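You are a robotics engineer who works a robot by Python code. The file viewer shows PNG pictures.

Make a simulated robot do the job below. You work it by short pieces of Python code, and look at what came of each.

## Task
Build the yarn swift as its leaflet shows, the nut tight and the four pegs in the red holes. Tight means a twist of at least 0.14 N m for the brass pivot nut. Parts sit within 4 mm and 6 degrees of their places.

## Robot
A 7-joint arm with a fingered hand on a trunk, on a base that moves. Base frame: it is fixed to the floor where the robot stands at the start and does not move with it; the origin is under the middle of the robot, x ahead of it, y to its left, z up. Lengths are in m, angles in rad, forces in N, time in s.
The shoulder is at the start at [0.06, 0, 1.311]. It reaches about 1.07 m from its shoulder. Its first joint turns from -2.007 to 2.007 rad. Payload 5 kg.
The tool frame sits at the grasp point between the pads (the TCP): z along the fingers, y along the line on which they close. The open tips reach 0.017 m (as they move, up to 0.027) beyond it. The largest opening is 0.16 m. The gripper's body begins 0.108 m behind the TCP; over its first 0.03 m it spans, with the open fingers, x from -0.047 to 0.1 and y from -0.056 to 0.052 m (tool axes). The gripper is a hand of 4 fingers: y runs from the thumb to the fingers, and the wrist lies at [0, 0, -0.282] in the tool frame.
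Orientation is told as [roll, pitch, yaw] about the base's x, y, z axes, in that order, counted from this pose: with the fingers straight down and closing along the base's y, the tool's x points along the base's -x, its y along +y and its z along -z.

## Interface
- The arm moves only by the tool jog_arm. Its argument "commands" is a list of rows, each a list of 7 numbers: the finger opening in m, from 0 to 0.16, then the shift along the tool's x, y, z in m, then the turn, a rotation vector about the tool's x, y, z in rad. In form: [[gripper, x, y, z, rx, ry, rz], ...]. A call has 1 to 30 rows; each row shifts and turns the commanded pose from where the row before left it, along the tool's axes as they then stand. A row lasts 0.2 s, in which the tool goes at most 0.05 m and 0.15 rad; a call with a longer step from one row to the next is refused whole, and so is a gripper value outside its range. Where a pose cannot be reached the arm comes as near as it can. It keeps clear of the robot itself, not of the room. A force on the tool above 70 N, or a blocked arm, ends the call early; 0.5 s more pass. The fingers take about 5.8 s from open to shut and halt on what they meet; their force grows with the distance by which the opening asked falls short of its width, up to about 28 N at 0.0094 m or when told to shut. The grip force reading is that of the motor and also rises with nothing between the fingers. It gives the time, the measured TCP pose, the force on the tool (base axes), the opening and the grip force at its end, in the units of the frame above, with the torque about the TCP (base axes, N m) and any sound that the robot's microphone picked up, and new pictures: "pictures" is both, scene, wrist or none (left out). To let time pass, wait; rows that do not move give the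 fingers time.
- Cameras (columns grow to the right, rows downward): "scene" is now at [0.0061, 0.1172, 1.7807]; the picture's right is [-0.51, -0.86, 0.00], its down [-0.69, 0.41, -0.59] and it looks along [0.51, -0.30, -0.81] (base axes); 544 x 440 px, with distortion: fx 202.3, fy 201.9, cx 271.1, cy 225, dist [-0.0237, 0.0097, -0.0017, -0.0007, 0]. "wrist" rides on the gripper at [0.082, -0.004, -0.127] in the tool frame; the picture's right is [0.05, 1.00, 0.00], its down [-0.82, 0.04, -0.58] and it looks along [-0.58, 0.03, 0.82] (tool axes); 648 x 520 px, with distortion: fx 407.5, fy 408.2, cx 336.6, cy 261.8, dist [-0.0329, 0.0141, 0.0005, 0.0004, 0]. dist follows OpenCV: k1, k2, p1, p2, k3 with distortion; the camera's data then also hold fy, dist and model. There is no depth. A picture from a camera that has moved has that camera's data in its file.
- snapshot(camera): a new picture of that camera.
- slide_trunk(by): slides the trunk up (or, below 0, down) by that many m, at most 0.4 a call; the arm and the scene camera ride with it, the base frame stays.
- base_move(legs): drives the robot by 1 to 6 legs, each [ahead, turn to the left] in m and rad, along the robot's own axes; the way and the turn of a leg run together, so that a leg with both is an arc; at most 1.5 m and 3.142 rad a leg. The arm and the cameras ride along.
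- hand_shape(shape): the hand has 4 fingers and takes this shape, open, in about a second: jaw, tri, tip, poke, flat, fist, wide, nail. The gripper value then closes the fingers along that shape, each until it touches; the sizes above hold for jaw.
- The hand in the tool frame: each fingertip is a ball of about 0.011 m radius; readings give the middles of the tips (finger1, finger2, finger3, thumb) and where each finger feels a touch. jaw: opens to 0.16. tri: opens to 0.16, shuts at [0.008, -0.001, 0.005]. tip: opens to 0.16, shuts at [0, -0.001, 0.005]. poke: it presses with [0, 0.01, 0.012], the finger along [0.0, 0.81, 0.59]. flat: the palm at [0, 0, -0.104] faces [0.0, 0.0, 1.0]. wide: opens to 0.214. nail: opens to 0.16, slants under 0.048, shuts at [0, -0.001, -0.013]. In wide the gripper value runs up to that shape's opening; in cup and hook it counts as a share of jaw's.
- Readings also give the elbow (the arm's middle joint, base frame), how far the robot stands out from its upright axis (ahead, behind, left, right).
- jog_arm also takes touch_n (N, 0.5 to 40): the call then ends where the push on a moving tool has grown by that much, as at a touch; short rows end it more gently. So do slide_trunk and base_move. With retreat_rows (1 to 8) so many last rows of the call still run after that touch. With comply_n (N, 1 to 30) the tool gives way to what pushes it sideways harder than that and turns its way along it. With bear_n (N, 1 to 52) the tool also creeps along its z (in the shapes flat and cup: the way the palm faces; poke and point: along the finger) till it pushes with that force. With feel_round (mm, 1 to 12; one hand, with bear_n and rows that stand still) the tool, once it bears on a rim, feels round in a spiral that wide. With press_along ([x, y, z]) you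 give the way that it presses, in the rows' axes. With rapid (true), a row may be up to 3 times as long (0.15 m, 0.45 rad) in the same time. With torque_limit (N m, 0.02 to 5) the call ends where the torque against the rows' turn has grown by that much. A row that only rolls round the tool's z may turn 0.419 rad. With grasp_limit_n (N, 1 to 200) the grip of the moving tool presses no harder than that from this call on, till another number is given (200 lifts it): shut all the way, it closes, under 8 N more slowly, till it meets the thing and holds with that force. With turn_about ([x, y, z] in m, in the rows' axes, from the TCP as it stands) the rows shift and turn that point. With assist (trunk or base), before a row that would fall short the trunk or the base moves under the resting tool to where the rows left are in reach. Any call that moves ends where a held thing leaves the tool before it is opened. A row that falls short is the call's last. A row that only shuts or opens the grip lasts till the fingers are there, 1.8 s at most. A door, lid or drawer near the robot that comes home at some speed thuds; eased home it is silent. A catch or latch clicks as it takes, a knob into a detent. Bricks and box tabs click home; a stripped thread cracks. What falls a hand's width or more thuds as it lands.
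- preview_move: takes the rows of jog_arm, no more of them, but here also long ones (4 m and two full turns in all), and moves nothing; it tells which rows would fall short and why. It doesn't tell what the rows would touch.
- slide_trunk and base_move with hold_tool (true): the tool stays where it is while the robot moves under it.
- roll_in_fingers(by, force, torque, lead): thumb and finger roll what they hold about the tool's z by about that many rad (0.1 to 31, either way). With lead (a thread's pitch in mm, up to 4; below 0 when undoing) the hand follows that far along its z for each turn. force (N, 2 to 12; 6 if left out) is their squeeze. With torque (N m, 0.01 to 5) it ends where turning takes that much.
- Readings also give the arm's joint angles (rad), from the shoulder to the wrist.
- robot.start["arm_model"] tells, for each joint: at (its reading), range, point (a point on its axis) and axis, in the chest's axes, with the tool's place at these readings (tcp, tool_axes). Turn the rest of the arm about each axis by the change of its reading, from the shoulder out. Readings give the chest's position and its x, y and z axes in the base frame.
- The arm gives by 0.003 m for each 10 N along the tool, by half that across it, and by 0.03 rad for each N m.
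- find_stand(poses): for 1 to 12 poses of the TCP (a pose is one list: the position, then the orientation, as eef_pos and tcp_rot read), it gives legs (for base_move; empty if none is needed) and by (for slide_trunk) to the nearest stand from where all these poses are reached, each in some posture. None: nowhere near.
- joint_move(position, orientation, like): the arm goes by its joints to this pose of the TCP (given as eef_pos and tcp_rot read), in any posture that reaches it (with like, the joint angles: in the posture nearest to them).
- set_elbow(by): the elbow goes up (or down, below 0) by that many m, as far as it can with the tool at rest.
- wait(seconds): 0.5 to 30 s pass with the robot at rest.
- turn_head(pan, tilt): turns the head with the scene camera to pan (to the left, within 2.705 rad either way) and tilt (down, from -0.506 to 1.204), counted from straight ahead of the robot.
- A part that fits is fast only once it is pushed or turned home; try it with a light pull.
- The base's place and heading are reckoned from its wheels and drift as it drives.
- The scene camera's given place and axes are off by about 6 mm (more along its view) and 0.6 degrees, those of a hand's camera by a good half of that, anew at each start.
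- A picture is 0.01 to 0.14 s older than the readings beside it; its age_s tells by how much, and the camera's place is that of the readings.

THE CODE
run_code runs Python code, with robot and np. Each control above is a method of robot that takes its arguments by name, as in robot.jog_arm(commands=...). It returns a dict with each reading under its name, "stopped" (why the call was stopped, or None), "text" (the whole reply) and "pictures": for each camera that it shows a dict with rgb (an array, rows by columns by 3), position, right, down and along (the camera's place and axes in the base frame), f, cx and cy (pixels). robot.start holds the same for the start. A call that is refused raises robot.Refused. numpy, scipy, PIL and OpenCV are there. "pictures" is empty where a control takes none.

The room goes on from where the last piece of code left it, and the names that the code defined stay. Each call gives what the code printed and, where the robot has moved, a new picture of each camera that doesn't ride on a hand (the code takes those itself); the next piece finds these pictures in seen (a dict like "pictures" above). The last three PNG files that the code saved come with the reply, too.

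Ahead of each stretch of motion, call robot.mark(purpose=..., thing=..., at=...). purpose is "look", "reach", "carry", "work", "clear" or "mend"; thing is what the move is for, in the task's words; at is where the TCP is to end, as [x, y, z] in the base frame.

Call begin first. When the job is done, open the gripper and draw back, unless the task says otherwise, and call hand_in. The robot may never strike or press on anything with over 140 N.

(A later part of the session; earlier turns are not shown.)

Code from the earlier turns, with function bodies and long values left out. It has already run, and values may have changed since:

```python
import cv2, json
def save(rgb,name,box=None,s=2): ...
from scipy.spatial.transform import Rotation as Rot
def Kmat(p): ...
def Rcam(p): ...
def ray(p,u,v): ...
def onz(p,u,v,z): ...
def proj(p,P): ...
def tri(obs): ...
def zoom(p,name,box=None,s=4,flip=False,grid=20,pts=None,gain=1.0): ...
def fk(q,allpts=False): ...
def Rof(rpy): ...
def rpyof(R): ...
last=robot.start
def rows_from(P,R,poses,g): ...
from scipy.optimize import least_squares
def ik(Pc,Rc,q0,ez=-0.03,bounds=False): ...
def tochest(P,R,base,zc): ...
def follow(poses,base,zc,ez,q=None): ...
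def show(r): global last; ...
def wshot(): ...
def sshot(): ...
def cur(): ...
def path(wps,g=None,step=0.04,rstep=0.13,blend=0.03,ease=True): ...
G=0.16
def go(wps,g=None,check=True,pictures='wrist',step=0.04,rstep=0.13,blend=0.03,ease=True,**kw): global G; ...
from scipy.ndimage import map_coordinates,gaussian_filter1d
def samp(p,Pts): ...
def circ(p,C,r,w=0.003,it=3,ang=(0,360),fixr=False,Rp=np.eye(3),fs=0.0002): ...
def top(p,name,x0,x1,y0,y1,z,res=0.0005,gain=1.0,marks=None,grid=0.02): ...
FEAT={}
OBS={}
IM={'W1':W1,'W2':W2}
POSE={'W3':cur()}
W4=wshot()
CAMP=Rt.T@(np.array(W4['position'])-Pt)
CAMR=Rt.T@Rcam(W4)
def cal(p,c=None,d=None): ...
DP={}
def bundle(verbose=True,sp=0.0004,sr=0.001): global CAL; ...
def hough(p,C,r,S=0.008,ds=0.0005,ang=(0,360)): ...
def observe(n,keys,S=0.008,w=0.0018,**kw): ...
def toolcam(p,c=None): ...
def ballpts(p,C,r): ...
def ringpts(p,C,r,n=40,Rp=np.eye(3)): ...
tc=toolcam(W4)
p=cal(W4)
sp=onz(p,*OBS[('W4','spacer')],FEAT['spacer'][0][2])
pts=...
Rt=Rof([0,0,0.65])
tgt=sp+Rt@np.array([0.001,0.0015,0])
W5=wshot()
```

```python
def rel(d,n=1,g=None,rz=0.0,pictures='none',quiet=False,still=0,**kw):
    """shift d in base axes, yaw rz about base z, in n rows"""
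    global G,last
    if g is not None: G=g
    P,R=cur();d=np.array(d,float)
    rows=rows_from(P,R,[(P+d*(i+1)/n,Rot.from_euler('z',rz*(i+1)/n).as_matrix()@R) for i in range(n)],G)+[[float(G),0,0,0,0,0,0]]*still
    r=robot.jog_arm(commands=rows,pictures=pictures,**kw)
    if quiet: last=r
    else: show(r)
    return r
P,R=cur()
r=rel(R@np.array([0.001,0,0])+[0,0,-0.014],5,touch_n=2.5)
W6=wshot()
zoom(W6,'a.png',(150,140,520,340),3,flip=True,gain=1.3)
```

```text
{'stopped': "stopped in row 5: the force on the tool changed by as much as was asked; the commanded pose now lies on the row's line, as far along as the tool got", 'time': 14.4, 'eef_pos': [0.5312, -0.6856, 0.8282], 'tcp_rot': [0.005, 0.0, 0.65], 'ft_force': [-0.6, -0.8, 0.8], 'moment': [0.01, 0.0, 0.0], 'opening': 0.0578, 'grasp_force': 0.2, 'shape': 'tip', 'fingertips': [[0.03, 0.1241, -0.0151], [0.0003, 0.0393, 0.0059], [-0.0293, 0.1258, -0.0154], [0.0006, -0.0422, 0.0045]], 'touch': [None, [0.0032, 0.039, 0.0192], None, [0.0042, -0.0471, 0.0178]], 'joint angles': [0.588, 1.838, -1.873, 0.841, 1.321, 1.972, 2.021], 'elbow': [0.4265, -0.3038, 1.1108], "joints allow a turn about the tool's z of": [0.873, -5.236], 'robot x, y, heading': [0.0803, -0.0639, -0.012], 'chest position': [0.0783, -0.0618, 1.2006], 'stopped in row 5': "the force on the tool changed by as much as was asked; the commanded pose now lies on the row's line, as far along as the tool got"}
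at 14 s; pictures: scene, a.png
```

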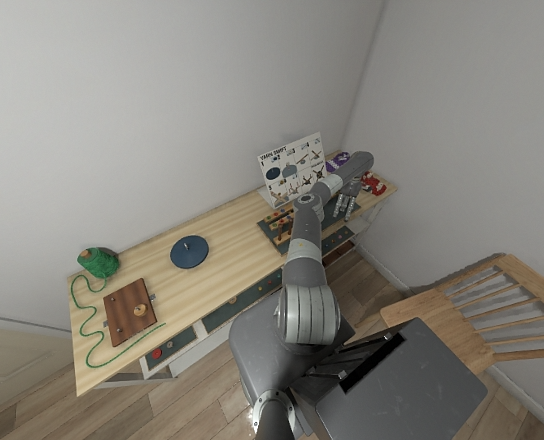

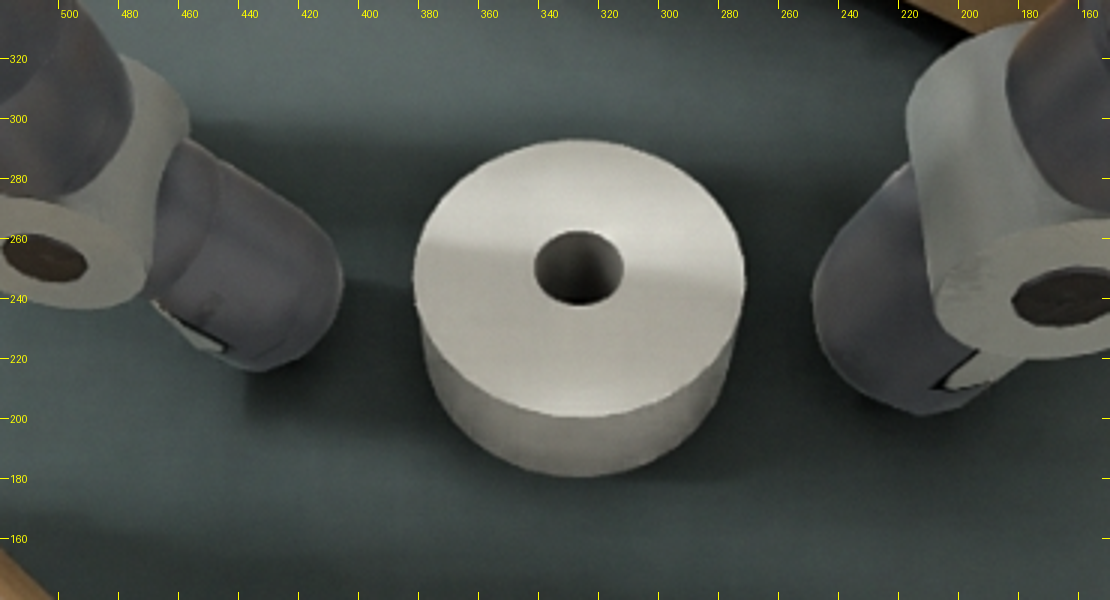

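```python
IM['W6']=W6;POSE['W6']=cur();observe('W6',['spacer','NRb','NRr','FRb','FRr'])
r=rel([0,0,0.0008],1,g=0.0,still=6,grasp_limit_n=9)
W7=wshot()
zoom(W7,'a.png',(150,140,520,340),3,flip=True,gain=1.3)
```

```text
W6 spacer [ 0.0013 -0.0002  0.    ] r 0.0203 e 0.00003 [326.5 250.2] 
W6 NRb [0.0024 0.0004 0.    ] r 0.0125 e 0.00004 [330.2 445.7] 
W6 NRr [ 0.0022 -0.0001  0.    ] r 0.0126 e 0.00004 [252.  412.4] 
W6 FRb [0.0028 0.0002 0.    ] r 0.0125 e 0.00006 [267.9 488.1] 
W6 FRr [ 0.0025 -0.0003  0.    ] r 0.0125 e 0.00006 [194.6 461.9] 
{'stopped': None, 'time': 17.4, 'eef_pos': [0.5315, -0.6842, 0.8288], 'tcp_rot': [0.005, 0.0, 0.65], 'ft_force': [0.6, 0.4, 0.4], 'mean force': [0.24, -0.06, -0.02], 'moment': [0.0, -0.04, -0.01], 'opening': 0.0354, 'grasp_force': 9.3, 'shape': 'tip', 'fingertips': [[0.0299, 0.0955, 0.0042], [0.0006, 0.0266, 0.0061], [-0.0301, 0.0935, 0.0043], [0.0003, -0.0299, 0.0038]], 'touch': [None, [0.002, 0.0187, 0.006], None, [-0.0011, -0.0203, 0.0037]], 'joint angles': [0.585, 1.838, -1.871, 0.845, 1.319, 1.974, 2.019], 'elbow': [0.4278, -0.3091, 1.111], "joints allow a turn about the tool's z of": [0.873, -5.236], 'robot x, y, heading': [0.0803, -0.0639, -0.012], 'chest position': [0.0784, -0.0619, 1.2006]}
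at 17 s; pictures: scene, a.png
```

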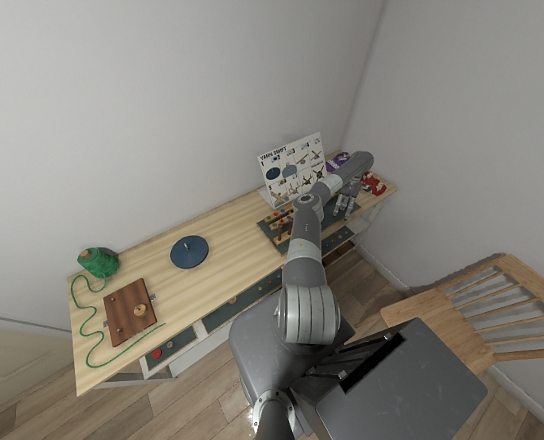

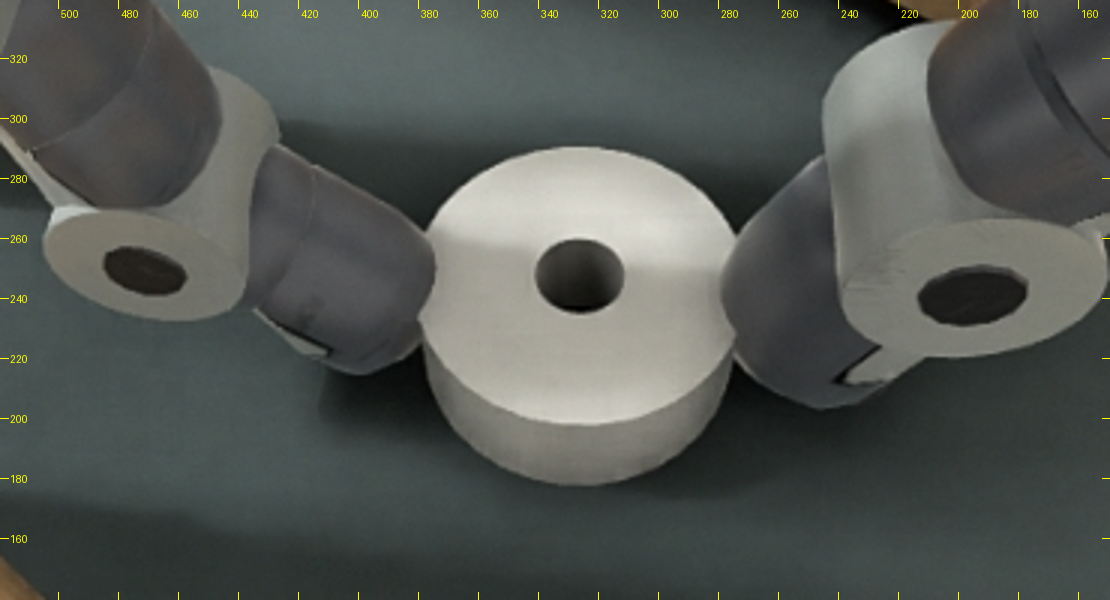

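```python
robot.mark(purpose='carry',thing='spacer of the yarn swift',at=[0.70,0.146,0.845])
P,R=cur()
r=rel([0,0,0.02],3,quiet=True)
r=go([([P[0],P[1],0.93],[0,0,0.75]),([0.55,-0.58,1.015],[0,0,1.0]),([0.60,-0.2,1.015],[0,0,1.5]),([0.68,0.0,0.98],[0,0,1.62])],blend=0.06)
W8=wshot();IM['W8']=W8;POSE['W8']=cur()
zoom(W8,'a.png',None,1.8,flip=True,gain=1.2)
```

```text
{'stopped': None, 'time': 23.5, 'eef_pos': [0.6843, -0.0017, 0.978], 'tcp_rot': [0.004, 0.004, 1.617], 'ft_force': [-0.6, -0.9, 0.1], 'moment': [0.05, 0.01, 0.01], 'opening': 0.0354, 'grasp_force': 8.0, 'shape': 'tip', 'fingertips': [[0.0304, 0.0944, 0.0054], [0.0006, 0.0266, 0.0061], [-0.03, 0.0938, 0.0055], [0.0003, -0.0299, 0.0038]], 'touch': [None, [0.0013, 0.0188, 0.0056], None, [-0.0011, -0.02, 0.0042]], 'joint angles': [-0.981, 1.744, -1.85, 1.775, 0.777, 2.396, 1.422], 'elbow': [0.3863, 0.2337, 1.1442], "joints allow a turn about the tool's z of": [0.698, -6.283], 'robot x, y, heading': [0.0803, -0.0639, -0.012], 'chest position': [0.0785, -0.0616, 1.201]}
at 23 s; pictures: scene, a.png
```

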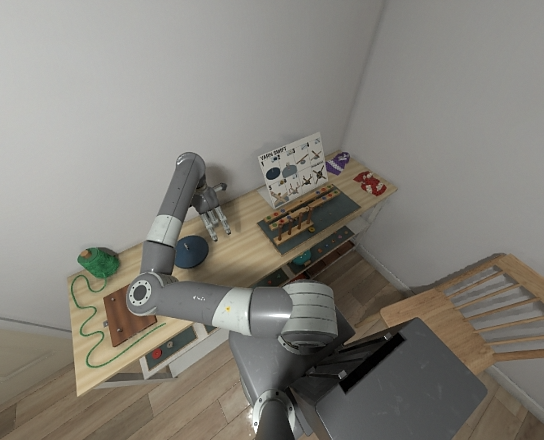

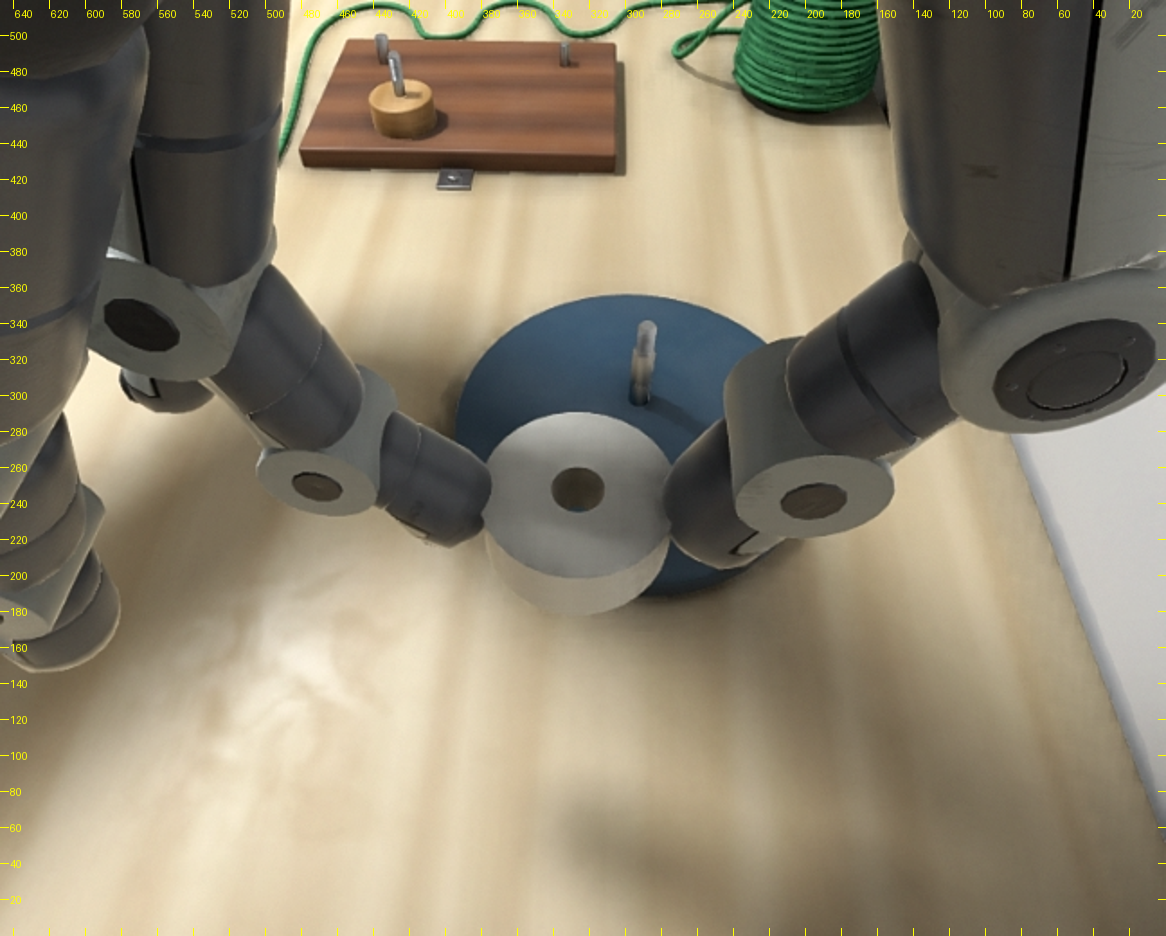

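```python
zoom(W8,'a.png',(265,280,325,355),12,flip=True,gain=1.3,grid=5)
p=cal(W8)
for z in (0.82,0.825,0.83): print(z,onz(p,292,299,z))
for z in (0.87,0.875,0.88,0.885): print(z,onz(p,288,338,z))
# table back edge
for uv in ((85,275),(45,150),(5,50)): print(onz(p,*uv,0.808))
```

```text
0.82 [0.7042 0.1623 0.82  ]
0.825 [0.7039 0.158  0.825 ]
0.83 [0.7037 0.1537 0.83  ]
0.87 [0.7033 0.1609 0.87  ]
0.875 [0.703  0.1557 0.875 ]
0.88 [0.7027 0.1506 0.88  ]
0.885 [0.7024 0.1454 0.885 ]
[0.8952 0.1623 0.808 ]
[0.8957 0.0443 0.808 ]
[ 0.9013 -0.0231  0.808 ]
at 23 s; pictures: a.png
```

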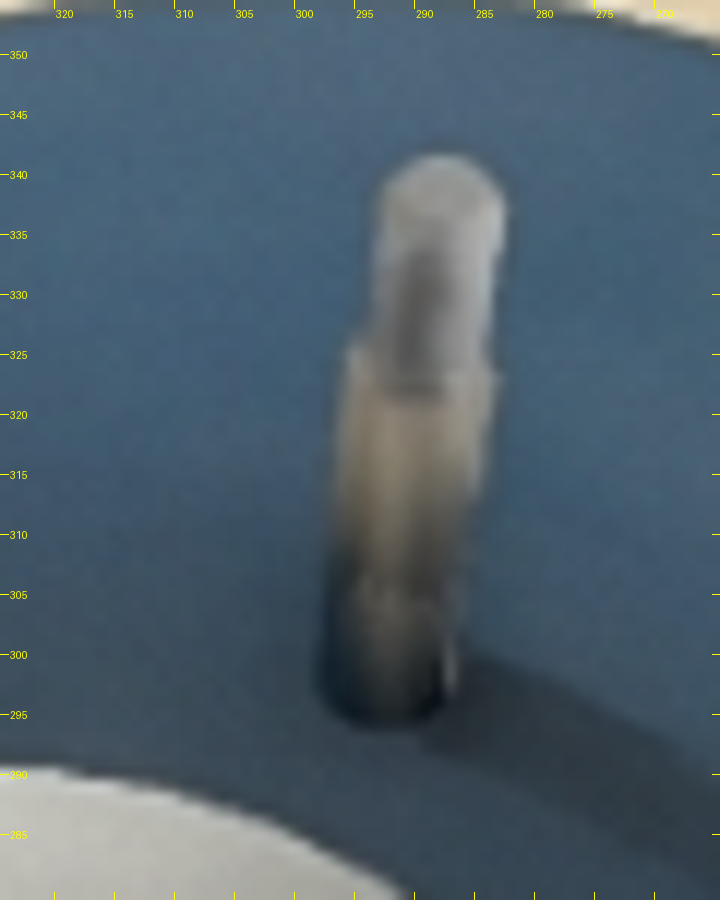

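```python
r=go([([0.702,0.155,0.953],[0,0,1.62])])
W9=wshot();IM['W9']=W9;POSE['W9']=cur()
zoom(W9,'a.png',None,1.6,flip=True,gain=1.2)
zoom(W9,'b.png',(295,120,365,195),12,flip=True,gain=1.4,grid=5)
```

```text
{'stopped': None, 'time': 25.2, 'eef_pos': [0.6971, 0.1546, 0.9554], 'tcp_rot': [-0.003, -0.004, 1.622], 'ft_force': [0.9, 0.6, 0.2], 'moment': [0.03, -0.01, -0.03], 'opening': 0.0354, 'grasp_force': 9.1, 'shape': 'tip', 'fingertips': [[0.0304, 0.0944, 0.0054], [0.0006, 0.0266, 0.0061], [-0.03, 0.0938, 0.0055], [0.0003, -0.0299, 0.0038]], 'touch': [None, [0.0008, 0.0194, 0.006], None, [-0.0009, -0.0201, 0.0045]], 'joint angles': [-1.134, 1.808, -1.895, 1.599, 0.89, 2.423, 1.766], 'elbow': [0.3357, 0.2631, 1.125], "joints allow a turn about the tool's z of": [0.0, -6.283], 'robot x, y, heading': [0.0803, -0.0639, -0.012], 'chest position': [0.0784, -0.0615, 1.2003]}
at 25 s; pictures: scene, a.png, b.png
```

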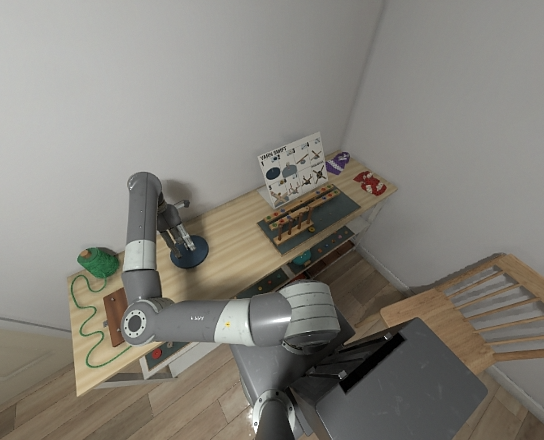

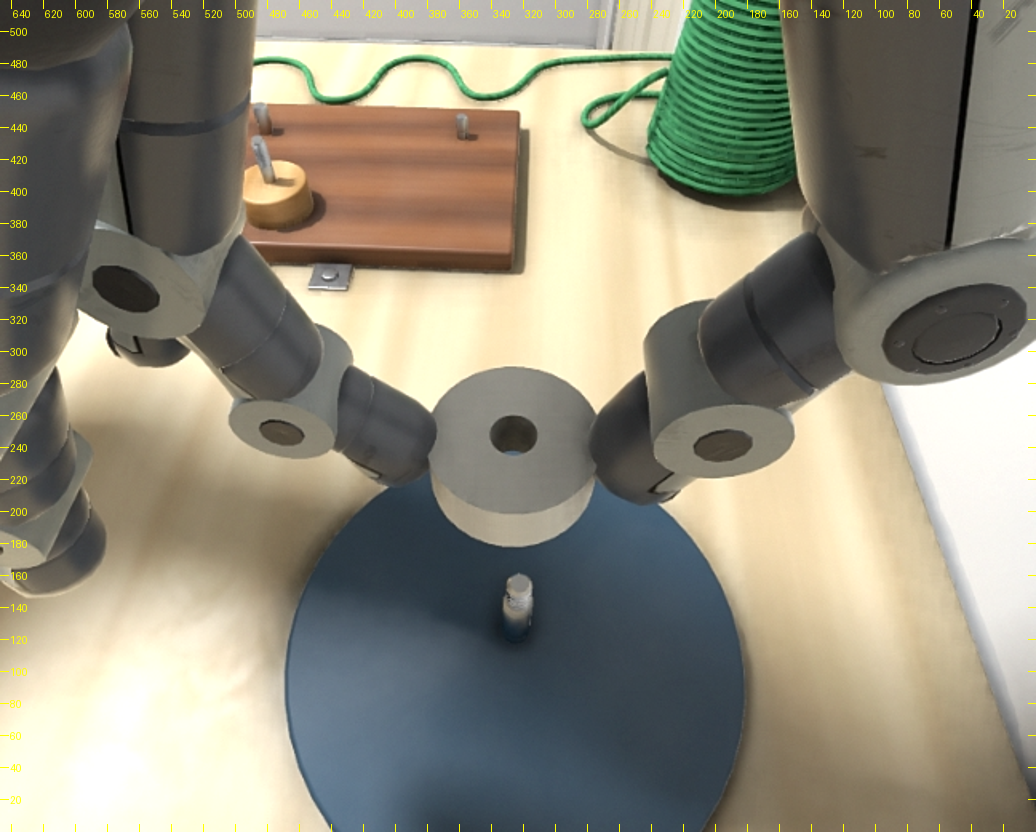

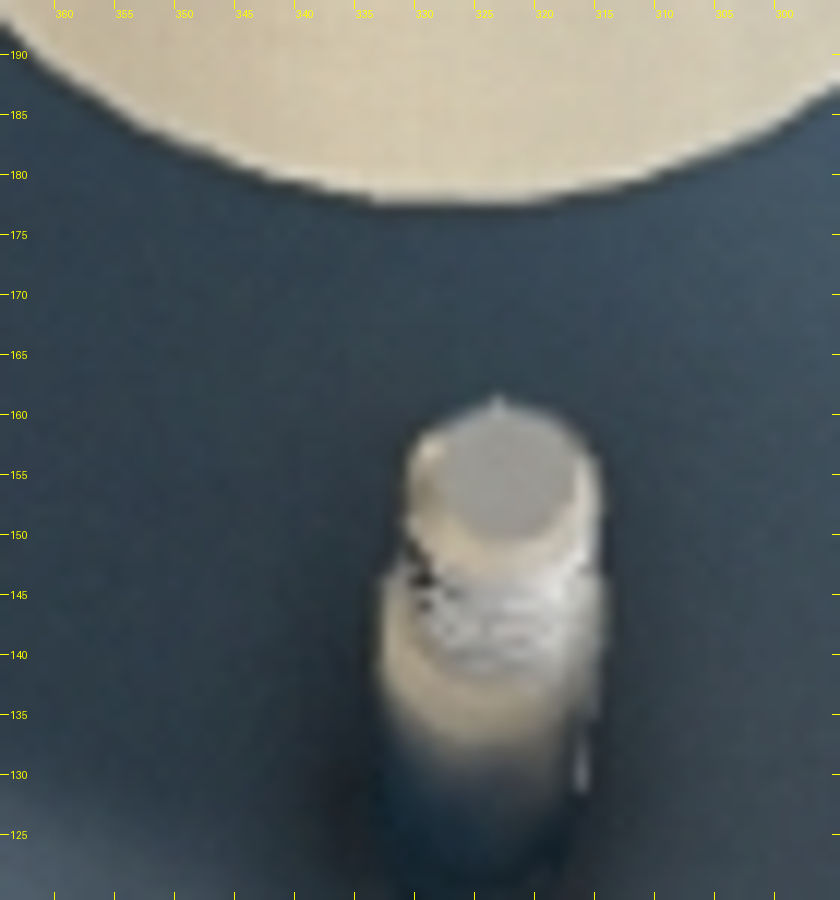

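```python
def toolpose(p):
    Rc=Rcam(p);u,_,vt=np.linalg.svd(Rc@CAMR.T);Rt=u@vt;return np.array(p['position'])-Rt@CAMP,Rt
for n in ('W3','W5','W6','W8','W9'): print(n,POSE[n][0],toolpose(IM[n])[0],rpyof(toolpose(IM[n])[1]))
W9b=wshot();print(toolpose(W9b)[0],rpyof(toolpose(W9b)[1]))
print(tri([(cal(W8),287.8,339.0),(cal(W9),322.6,155.0)]))
for z in (0.82,0.825):
    a=circ(cal(W9),[0.703,0.155,z],0.09,0.006,ang=(125,415));b=circ(cal(W8),[0.703,0.158,z],0.09,0.006,ang=(45,185));a2=circ(cal(W9b),[0.703,0.155,z],0.09,0.006,ang=(125,415))
    print(z,a['C'],a['r'],a['res'],'|',a2['C'],'|',b['C'],b['r'],b['res'])
zoom(W9,'a.png',(170,0,490,260),3,flip=True,pts=a['pts'])
zoom(W8,'b.png',(190,170,420,370),4,flip=True,pts=np.r_[b['pts'],ringpts(cal(W8),b['C'],b['r'])])
for p in (W7,W8,W9b):
    c=circ(toolcam(p),[0,-0.001,-0.0015],0.02,0.003);h=circ(toolcam(p),[0,-0.001,-0.0015],0.0054,0.002);print(c['C'],c['r'],c['res'],h['C'],h['r'])
```

```text
W3 [ 0.5213 -0.6863  1.0108] [ 0.5172 -0.6864  1.0099] [-0.0055  0.0047  0.6521]
W5 [ 0.534  -0.6854  0.8424] [ 0.5333 -0.6859  0.8406] [ 0.0052 -0.0015  0.6501]
W6 [ 0.5312 -0.6856  0.8282] [ 0.5297 -0.6872  0.828 ] [ 0.0055 -0.0015  0.6486]
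W8 [ 0.6843 -0.0017  0.978 ] [ 0.682  -0.0026  0.9771] [0.0039 0.0037 1.6163]
W9 [0.6971 0.1546 0.9554] [0.6958 0.152  0.9547] [-0.003  -0.0032  1.6217]
[0.6958 0.152  0.9547] [-0.003  -0.0032  1.6217]
(array([0.7023, 0.1468, 0.8846]), [array([0.3, 0. ]), array([-0.4, -0.1])])
0.82 [0.702  0.1474 0.82  ] 0.08939808399457372 0.00027383124306699924 | [0.702  0.1474 0.82  ] | [0.7083 0.1438 0.82  ] 0.096029811680069 0.0006457185091900547
0.825 [0.7021 0.1459 0.825 ] 0.08768879261030497 0.0002541762974566236 | [0.7021 0.1459 0.825 ] | [0.7002 0.1607 0.825 ] 0.08231347288059304 0.0008037089642390846
[-0.0025 -0.0023 -0.0015] 0.02031880271306903 4.22519354096422e-05 [-0.0024 -0.0023 -0.0015] 0.005449511510286337
[-0.0025 -0.0023 -0.0015] 0.02031652673865 6.222678275307446e-05 [-0.0024 -0.0023 -0.0015] 0.005469099219224929
[-0.0024 -0.0023 -0.0015] 0.020244582886013957 6.207707749677355e-05 [-0.0025 -0.0023 -0.0015] 0.005458524252103507
at 25 s; pictures: a.png, b.png
```

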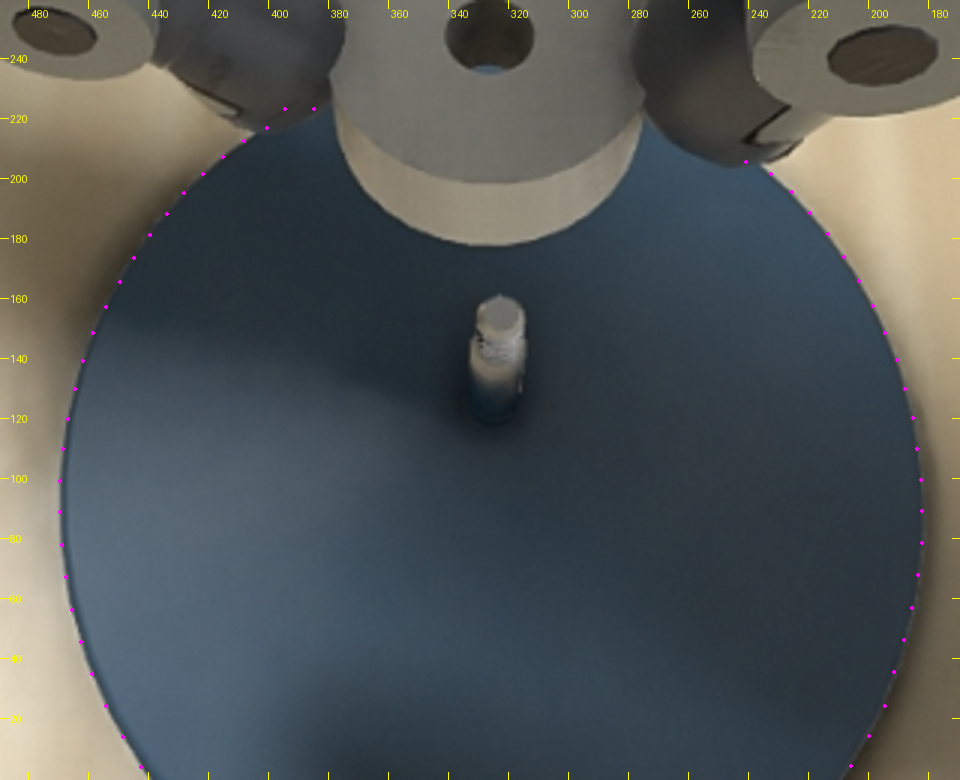

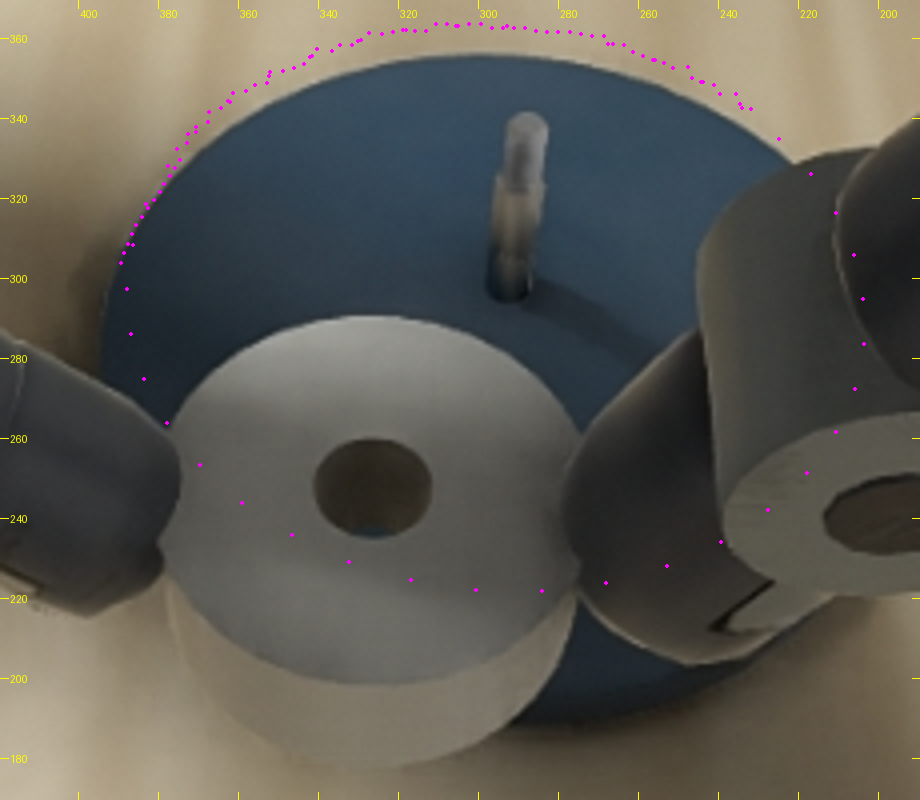

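```python
Ws=robot.start['pictures']['wrist'];Rt=Rof(robot.start['tcp_rot']);CAMP=Rt.T@(np.array(Ws['position'])-robot.start['eef_pos']);CAMR2=Rt.T@Rcam(Ws);print(CAMP,Rot.from_matrix(CAMR2@CAMR.T).as_rotvec());CAMR=CAMR2
for n in ('W3','W4','W5','W6','W8','W9'): print(n,toolpose(IM[n])[0]-POSE[n][0],rpyof(toolpose(IM[n])[1])-rpyof(POSE[n][1]))
bundle(False,sp=0.001,sr=0.0015);print(FEAT['spacer'],DP)
for z in (0.825,0.83,0.835,0.84):
    a=circ(cal(W9),[0.702,0.146-(z-0.825)*.3,z],0.087-(z-0.825)*.34,0.004,ang=(135,405));b=circ(cal(W8),onz(cal(W8),292,299,z),0.087-(z-0.825)*.34,0.005,ang=(50,180))
    print(z,a['C'],a['r'],a['res'],'|',b['C'],b['r'],b['res'],onz(cal(W8),292.2,299,z))
zoom(W9,'a.png',(400,0,490,240),5,flip=True,pts=a['pts'],gain=1.3)
zoom(W8,'b.png',(190,170,420,370),4,flip=True,pts=np.r_[b['pts'],ringpts(cal(W8),b['C'],b['r'])],gain=1.5)
tc=toolcam(W9)
for z in (-0.0015,0,0.001):
    c=circ(tc,[-0.001,-0.001,z],0.02,0.003);print(c['C'],c['r'])
for z in (0.014,0.016,0.018):
    c2=circ(tc,[-0.001,-0.001,z],0.02,0.002,ang=(-60,60),fixr=True);print(c2['C'],c2['res'])
```

```text
[ 0.0828 -0.0037 -0.1263] [-0.0011 -0.0013 -0.0007]
W3 [-0.0015 -0.0005  0.0003] [-0.0006  0.005  -0.0007]
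W4 [ 0.0027 -0.0004  0.0012] [-0.0011  0.0013 -0.0007]
W5 [ 0.0019 -0.0009 -0.0006] [-0.0009 -0.0002 -0.0007]
W6 [ 0.0012 -0.002   0.0009] [-0.0006 -0.0002 -0.0021]
W8 [-0.0004  0.0011  0.0003] [-0.0012  0.001  -0.0014]
W9 [ 0.0006 -0.0006  0.0005] [-0.0011  0.0021 -0.001 ]
CAL [-0.0012  0.0036  0.001  -0.0018  0.001  -0.0024] sd [0.002  0.0024 0.0028 0.003  0.0038 0.0047] rms 0.29834902237775424 max 1.3041175955025954
[array([ 0.5326, -0.686 ,  0.8311]), np.float64(0.019929293981486833)] {'W1': array([ 0.0001,  0.    ,  0.0001,  0.0004, -0.    , -0.0003]), 'W2': array([ 0.0005,  0.    ,  0.0003,  0.0006, -0.0006, -0.0003]), 'W3': array([ 0.0013,  0.0003, -0.0001,  0.    , -0.0006, -0.0005]), 'W4': array([-0.001 , -0.0006,  0.0003, -0.0007,  0.0003,  0.0002]), 'W5': array([-0.0008, -0.0001, -0.0002, -0.0002,  0.0001,  0.0001]), 'W6': array([-0.0001,  0.0004, -0.0004, -0.0002,  0.0001,  0.0011])}
0.825 [0.7014 0.1465 0.825 ] 0.08764251706885881 0.00023926556891096934 | [0.7043 0.1597 0.825 ] 0.08349369930914757 0.0009386306498715483 [0.703  0.1586 0.825 ]
0.83 [0.7014 0.1451 0.83  ] 0.08593308448824577 0.00023827451566852537 | [0.7025 0.1519 0.83  ] 0.08380146422483047 0.000785757727189397 [0.7027 0.1543 0.83  ]
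0.835 [0.7014 0.1436 0.835 ] 0.0842198716295887 0.00022765598212944743 | [0.7028 0.149  0.835 ] 0.08106511577669094 0.0007916104411638605 [0.7024 0.15   0.835 ]
0.84 [0.7014 0.1422 0.84  ] 0.08250754810010723 0.00021865166271951841 | [0.7035 0.142  0.84  ] 0.08164969537710176 0.0007488741154970877 [0.7022 0.1457 0.84  ]
[-0.0005  0.0006 -0.0015] 0.02004868358241176
[-0.0015  0.0006  0.    ] 0.020290270645084874
[-0.0021  0.0006  0.001 ] 0.020452925132470434
[0.     0.0006 0.014 ] 3.154803521412085e-05
[-0.0008  0.0006  0.016 ] 6.373863508123134e-05
[-0.0017  0.0006  0.018 ] 6.979816878449445e-05
at 25 s; pictures: a.png, b.png
```

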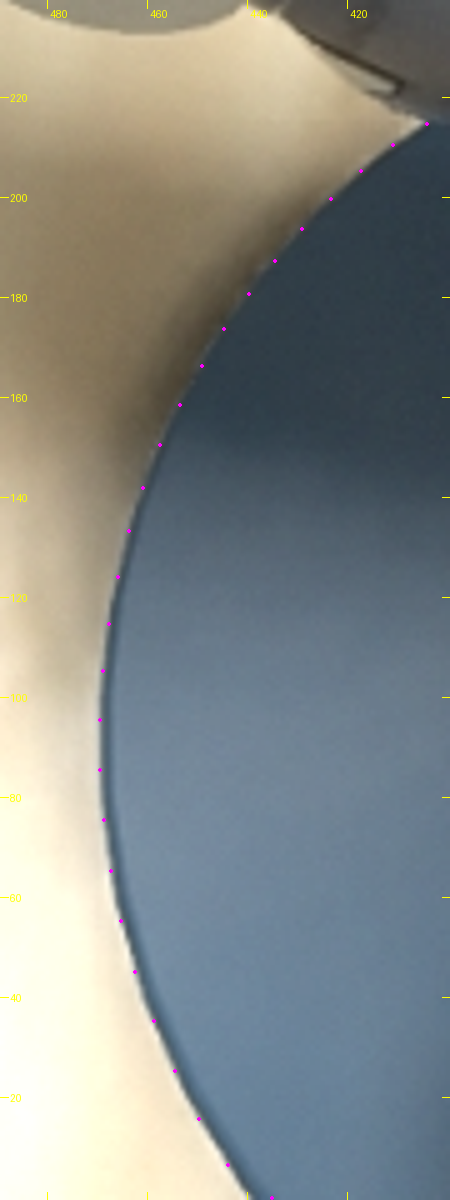

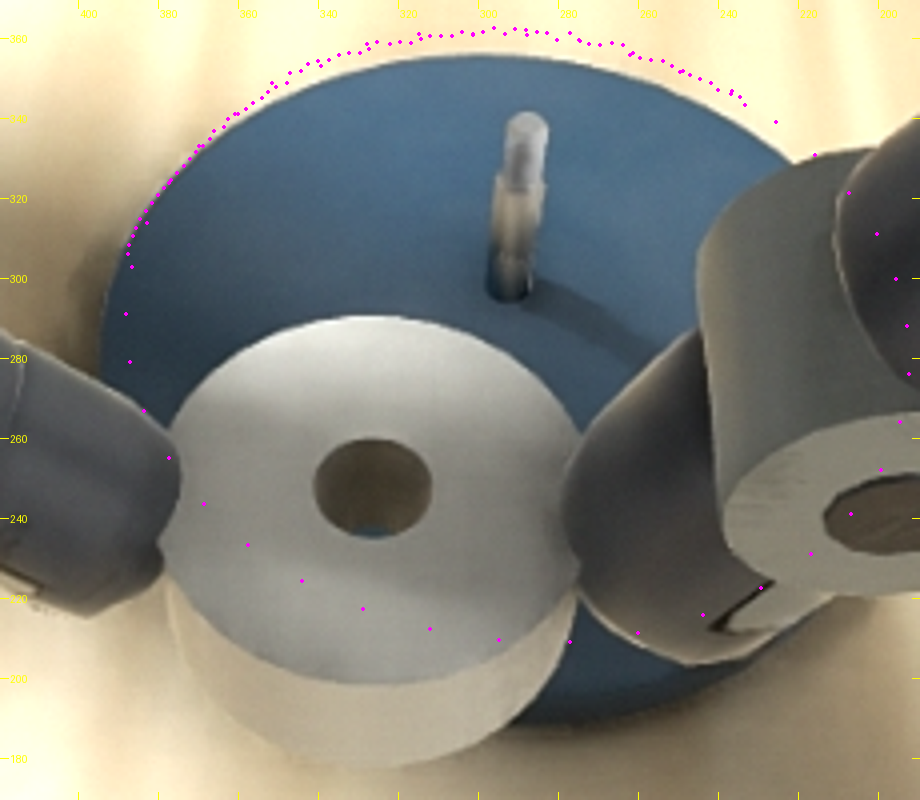

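```python
X,_=tri([(cal(W8),287.8,339.0),(cal(W9),322.6,155.0)]);print(X)
def disc(p,C0,segs,r=0.0895,w=0.006,fixz=False):
    """3-dof fit of the disc rim; returns centre, pixels"""
    C=np.array(C0,float);th=np.radians(np.concatenate([np.arange(a,b,2.) for a,b in segs]));d=np.c_[np.cos(th),np.sin(th),0*th]
    for k in range(3):
        rr=np.linspace(r-w,r+w,81);Pts=C+d[:,None]*rr[None,:,None];v=samp(p,Pts)
        s=v[...,0]/(v.sum(-1)+20)+v.sum(-1)/2500
        g=gaussian_filter1d(v.sum(-1),0.0005/(rr[1]-rr[0]),axis=1,order=1,mode='nearest');e=rr[g.argmax(1)]
        uv=proj(p,C+d*e[:,None])
        ok=(uv[:,1]>3)&(uv[:,1]<516)&(uv[:,0]>3)&(uv[:,0]<644)&(v[:,0,2]>v[:,0,0]*1.12)&(v[:,-1,0]>v[:,-1,2]*1.12)
        uv=uv[ok];x=cv2.undistortPoints(uv[:,None],Kmat(p),np.array(p['dist'],float))[:,0];D=np.c_[x,np.ones(len(x))]@Rcam(p).T;o=p['position']
        def f(c):
            z=C0[2] if fixz else c[2]
            Q=o+D*((z-o[2])/D[:,2])[:,None];return np.linalg.norm(Q[:,:2]-c[:2],axis=1)-r
        s=least_squares(f,C,loss='cauchy',f_scale=0.0006,x_scale=0.001);C=s.x;w=max(w*0.6,0.003)
    return C,uv,np.median(abs(s.fun))
for p in (W8,W9):
    C,uv,e=disc(cal(p),[0.7015,0.148,0.82],[(0,360)]);print(C,len(uv),e, disc(cal(p),[0.7015,0.148,0.82],[(0,360)],fixz=True)[0])
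BOLT=np.array([0.7015,0.1477,0.884])
CMD=[np.array([0.6977,0.156,0.955]),Rof([-0.004,-0.003,1.622])]
def cur(): return CMD[0].copy(),CMD[1].copy()
def meas(): return np.array(last['eef_pos']),Rof(last['tcp_rot'])
def sync(): CMD[0],CMD[1]=meas()
def jog(rows,quiet=False,pictures='none',**kw):
    global last
    r=robot.jog_arm(commands=rows,pictures=pictures,**kw);last=r
    P,R=cur();track=[(P,R)]
    for w_ in rows: P=P+R@np.array(w_[1:4]);R=R@Rot.from_rotvec(w_[4:7]).as_matrix();track.append((P,R))
    if r['stopped'] or 'bear_n' in kw or 'comply_n' in kw or 'turn_about' in kw:
        CMD[0]=meas()[0]
        if np.abs(np.array(rows)[:,4:]).max()>1e-6 or 'comply_n' in kw: CMD[1]=meas()[1]
    else: CMD[0],CMD[1]=P,R
    if not quiet: brief(r)
    return r
def brief(r):
    print({k:r[k] for k in r if k not in('pictures','text','stands out','chest axes','head pan, tilt','trunk travel left (down, up)','robot x, y, heading','shape') and not k.startswith('stopped in')},'meas-cmd',meas()[0]-CMD[0])
def path(wps,g,step=0.04,rstep=0.13,blend=0.03,ease=True):
    P0,Ra=cur();Ps=[P0]+[np.array(w[0],float) for w in wps]
    e0=rpyof(Ra)
    if e0[2]<-0.6: e0[2]+=2*np.pi
    Es=[e0]+[np.array(w[1],float) for w in wps]
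    X=np.array([np.r_[p/step,e/rstep] for p,e in zip(Ps,Es)])
    pts=[X[0]]
    for i in range(1,len(X)-1):
        a=X[i]-X[i-1];b=X[i+1]-X[i];la,lb=np.linalg.norm(a),np.linalg.norm(b);d=min(blend/step,la*.5,lb*.5)
        A=X[i]-a/la*d;B=X[i]+b/lb*d
        for t in np.linspace(0,1,9): pts.append((1-t)**2*A+2*t*(1-t)*X[i]+t*t*B)
    pts.append(X[-1]);pts=np.array(pts);D=np.diff(pts,axis=0)
    s=np.r_[0,np.cumsum(np.maximum(np.linalg.norm(D[:,:3],axis=1),np.linalg.norm(D[:,3:],axis=1))+1e-9)]
    L=s[-1];n=max(1,int(np.ceil(L)))
    if ease and L>2:
        n+=2;wv=np.ones(n);wv[[0,-1]]=0.35;wv[[1,-2]]=0.7
    else: wv=np.ones(n)
    ss=np.cumsum(wv)/wv.sum()*L
    Y=np.array([np.interp(ss,s,pts[:,k]) for k in range(6)]).T
    return rows_from(P0,Ra,[(y[:3]*step,Rof(y[3:]*rstep)) for y in Y],g)
def go(wps,g=None,check=True,step=0.04,rstep=0.13,blend=0.03,ease=True,quiet=False,**kw):
    global G
    rows=path(wps,G if g is None else g,step,rstep,blend,ease)
    if check:
        t=robot.preview_move(commands=rows if len(rows)<=30 else path(wps,G,step*2,rstep*2,blend,ease))['text']
        if not t.startswith('every row'): raise RuntimeError('PREVIEW '+t)
    if g is not None: G=g
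    for i in range(0,len(rows),30):
        r=jog(rows[i:i+30],quiet=True,**kw)
        if r['stopped']: break
    if not quiet or r['stopped']: brief(r)
    return r
def rel(d,n=1,g=None,rz=0.0,still=0,**kw):
    global G
    if g is not None: G=g
    P,R=cur();d=np.array(d,float)
    rows=rows_from(P,R,[(P+d*(i+1)/n,Rot.from_euler('z',rz*(i+1)/n).as_matrix()@R) for i in range(n)],G)+[[float(G),0,0,0,0,0,0]]*still
    return jog(rows,**kw)
BORE=np.array([-0.0004,0.0006,0.015])
T=BOLT+[0,0,0.005]-Rof([0,0,1.62])@BORE;print(T)
r=go([(T,[0,0,1.62])],step=0.015)
W10=wshot();p=cal(W10)
C,uv,e=disc(p,[0.7015,0.148,0.82],[(0,360)]);print(C,len(uv),e,disc(p,[0.7015,0.148,0.82],[(0,360)],fixz=True)[0])
Pt,Rt=toolpose(W10);print('bore',Pt+Rt@BORE,rpyof(Rt))
zoom(W10,'a.png',None,1.8,flip=True,gain=1.2,pts=uv)
```

```text
[0.7015 0.1476 0.8846]
[0.7024 0.1498 0.8193] 77 0.00014878554193557825 [0.7024 0.149  0.82  ]
[0.7015 0.1477 0.8199] 91 0.00011768420190155782 [0.7015 0.1477 0.82  ]
[0.7021 0.1473 0.904 ]
{'stopped': None, 'time': 26.8, 'eef_pos': [0.7032, 0.1466, 0.9039], 'tcp_rot': [-0.003, -0.006, 1.617], 'ft_force': [-0.1, -0.1, -0.2], 'moment': [0.0, 0.01, 0.03], 'opening': 0.0354, 'grasp_force': 9.2, 'fingertips': [[0.0304, 0.0944, 0.0054], [0.0006, 0.0266, 0.0061], [-0.03, 0.0938, 0.0055], [0.0003, -0.0299, 0.0038]], 'touch': [None, [0.0012, 0.02, 0.0056], None, [-0.0012, -0.0195, 0.0038]], 'joint angles': [-1.152, 1.792, -1.752, 1.592, 1.03, 2.185, 1.918], 'elbow': [0.3309, 0.2673, 1.1207], "joints allow a turn about the tool's z of": [0.0, -6.283], 'chest position': [0.0778, -0.0612, 1.2004]} meas-cmd [ 0.0011 -0.0007 -0.0001]
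[0.7024 0.1493 0.8204] 95 0.00021339510289185293 [0.7023 0.1495 0.82  ]
bore [0.7029 0.1491 0.8891] [-0.0025 -0.0036  1.6138]
at 27 s; pictures: scene, a.png
```

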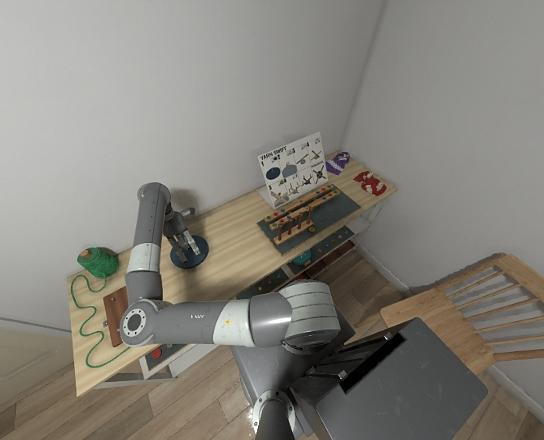

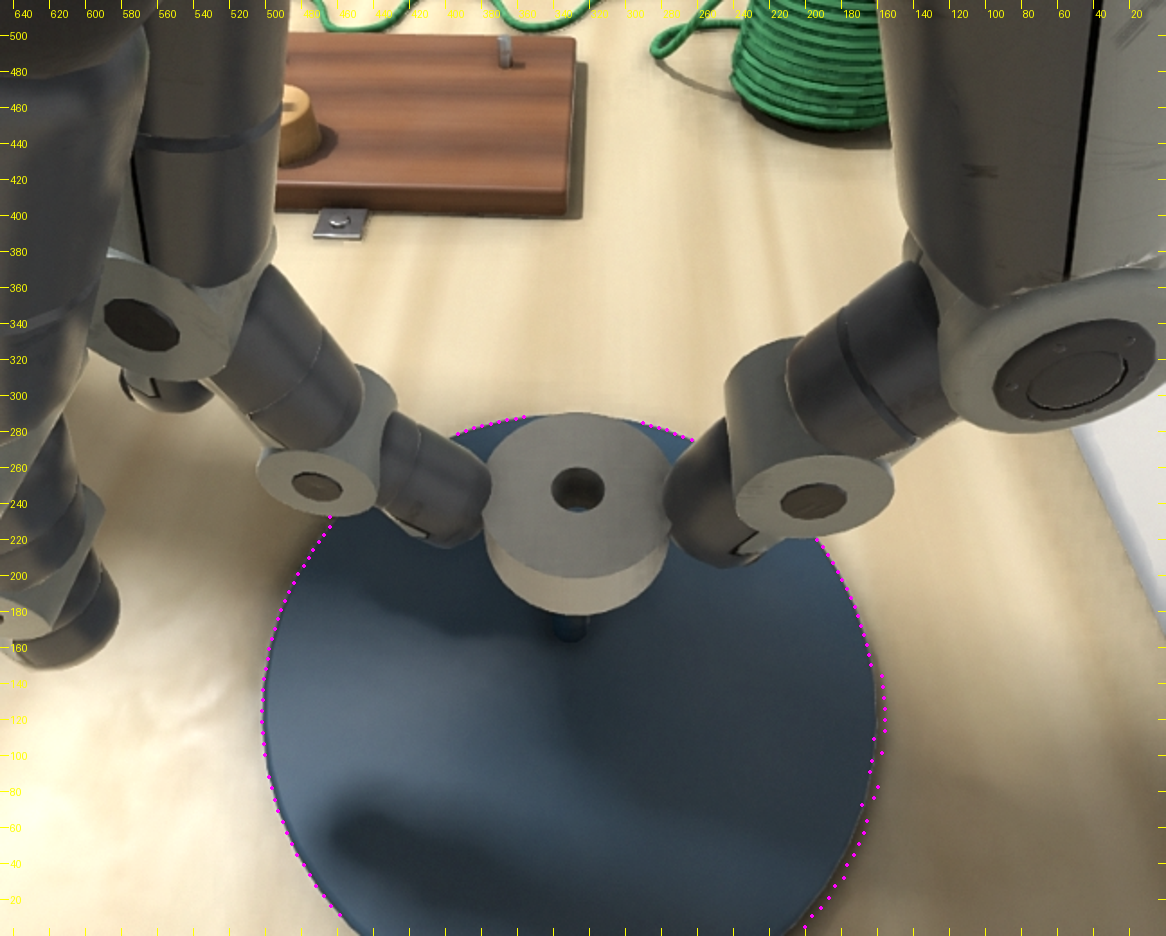

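```python
P,R=cur()
poses=[(P+[-0.0006,0.0002,-0.003],R)]+[(P+[-0.0006,0.0002,-0.003-0.004*i],R) for i in range(1,14)]
r=jog(rows_from(P,R,poses,G),touch_n=3)
W11=wshot();p=cal(W11)
Pt,Rt=toolpose(W11);print('bore',Pt+Rt@BORE,rpyof(Rt))
zoom(W11,'a.png',(150,100,520,360),3,flip=True,gain=1.2)
```

```text
{'stopped': "stopped in row 11: the force on the tool changed by as much as was asked; the commanded pose now lies on the row's line, as far along as the tool got", 'time': 29.6, 'eef_pos': [0.7032, 0.148, 0.8661], 'tcp_rot': [-0.003, -0.004, 1.617], 'ft_force': [-0.8, 2.4, -1.0], 'moment': [0.04, 0.01, -0.02], 'opening': 0.0354, 'grasp_force': 9.1, 'fingertips': [[0.0304, 0.0944, 0.0054], [0.0006, 0.0266, 0.0061], [-0.03, 0.0938, 0.0055], [-0.0001, -0.0302, 0.0024]], 'touch': [None, [0.0011, 0.0184, 0.0061], None, [-0.0012, -0.0194, 0.0033]], 'joint angles': [-1.164, 1.785, -1.66, 1.583, 1.107, 2.04, 2.002], 'elbow': [0.3267, 0.2677, 1.1201], "joints allow a turn about the tool's z of": [0.175, -6.283], 'chest position': [0.0778, -0.0613, 1.2004]} meas-cmd [0. 0. 0.]
bore [0.7028 0.1474 0.8516] [-0.0028 -0.0017  1.6152]
at 30 s; pictures: scene, a.png
```

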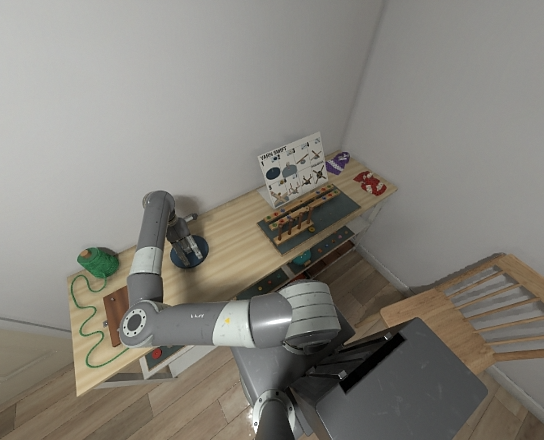

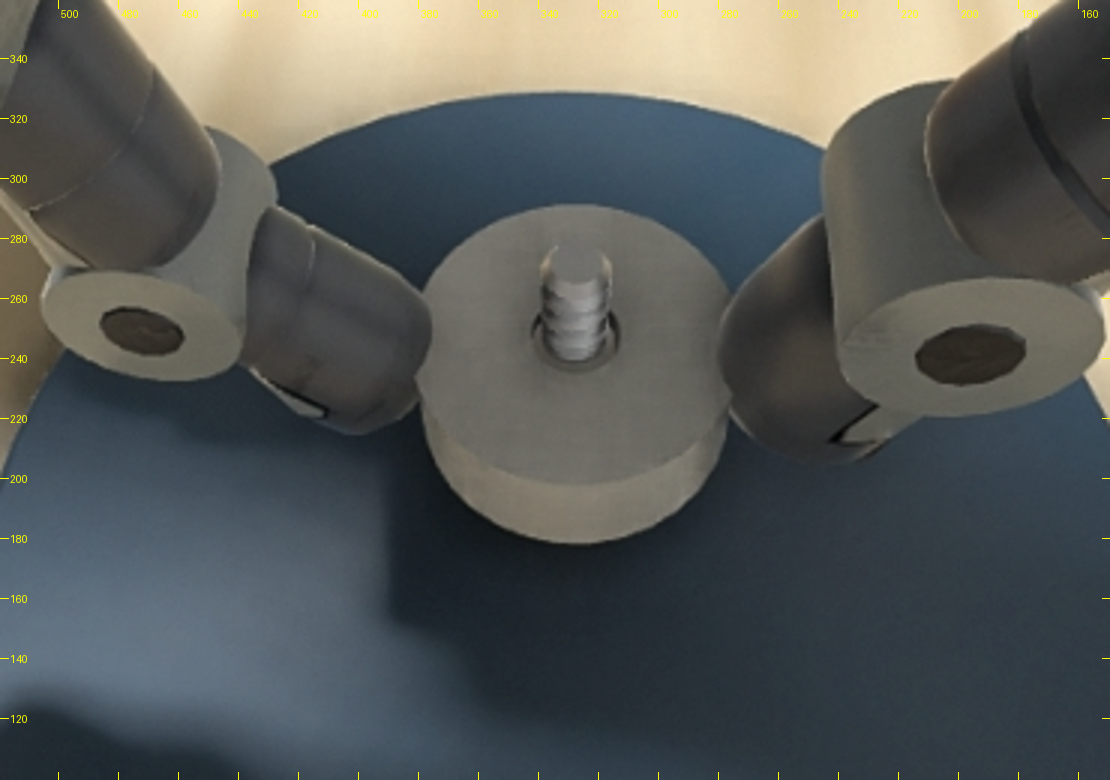

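```python
zoom(W11,'b.png',(305,228,350,285),16,flip=True,gain=1.4,grid=5)
P,R=cur()
poses=[(P+[-0.0002,0.0007,-0.003*i],R) for i in range(1,7)]
r=jog(rows_from(P,R,poses,G),touch_n=4)
W12=wshot();p=cal(W12)
Pt,Rt=toolpose(W12);print('bore',Pt+Rt@BORE,rpyof(Rt))
zoom(W12,'a.png',(150,100,520,360),3,flip=True,gain=1.2)
```

```text
{'stopped': None, 'time': 31.2, 'eef_pos': [0.7017, 0.1492, 0.8491], 'tcp_rot': [-0.003, -0.006, 1.617], 'ft_force': [-1.1, 0.1, 0.6], 'moment': [0.03, 0.0, 0.03], 'opening': 0.0354, 'grasp_force': 9.0, 'fingertips': [[0.0304, 0.0944, 0.0054], [0.0006, 0.0266, 0.0061], [-0.03, 0.0938, 0.0055], [-0.0001, -0.0302, 0.0024]], 'touch': [None, [0.0012, 0.0197, 0.0056], None, [-0.001, -0.0188, 0.0039]], 'joint angles': [-1.169, 1.768, -1.6, 1.578, 1.134, 1.955, 2.044], 'elbow': [0.3269, 0.2692, 1.1251], "joints allow a turn about the tool's z of": [0.175, -6.283], 'chest position': [0.0778, -0.0613, 1.2003]} meas-cmd [-0.0013  0.0005  0.001 ]
bore [0.7017 0.149  0.8319] [-0.0046 -0.0033  1.6152]
at 31 s; pictures: scene, b.png, a.png
```

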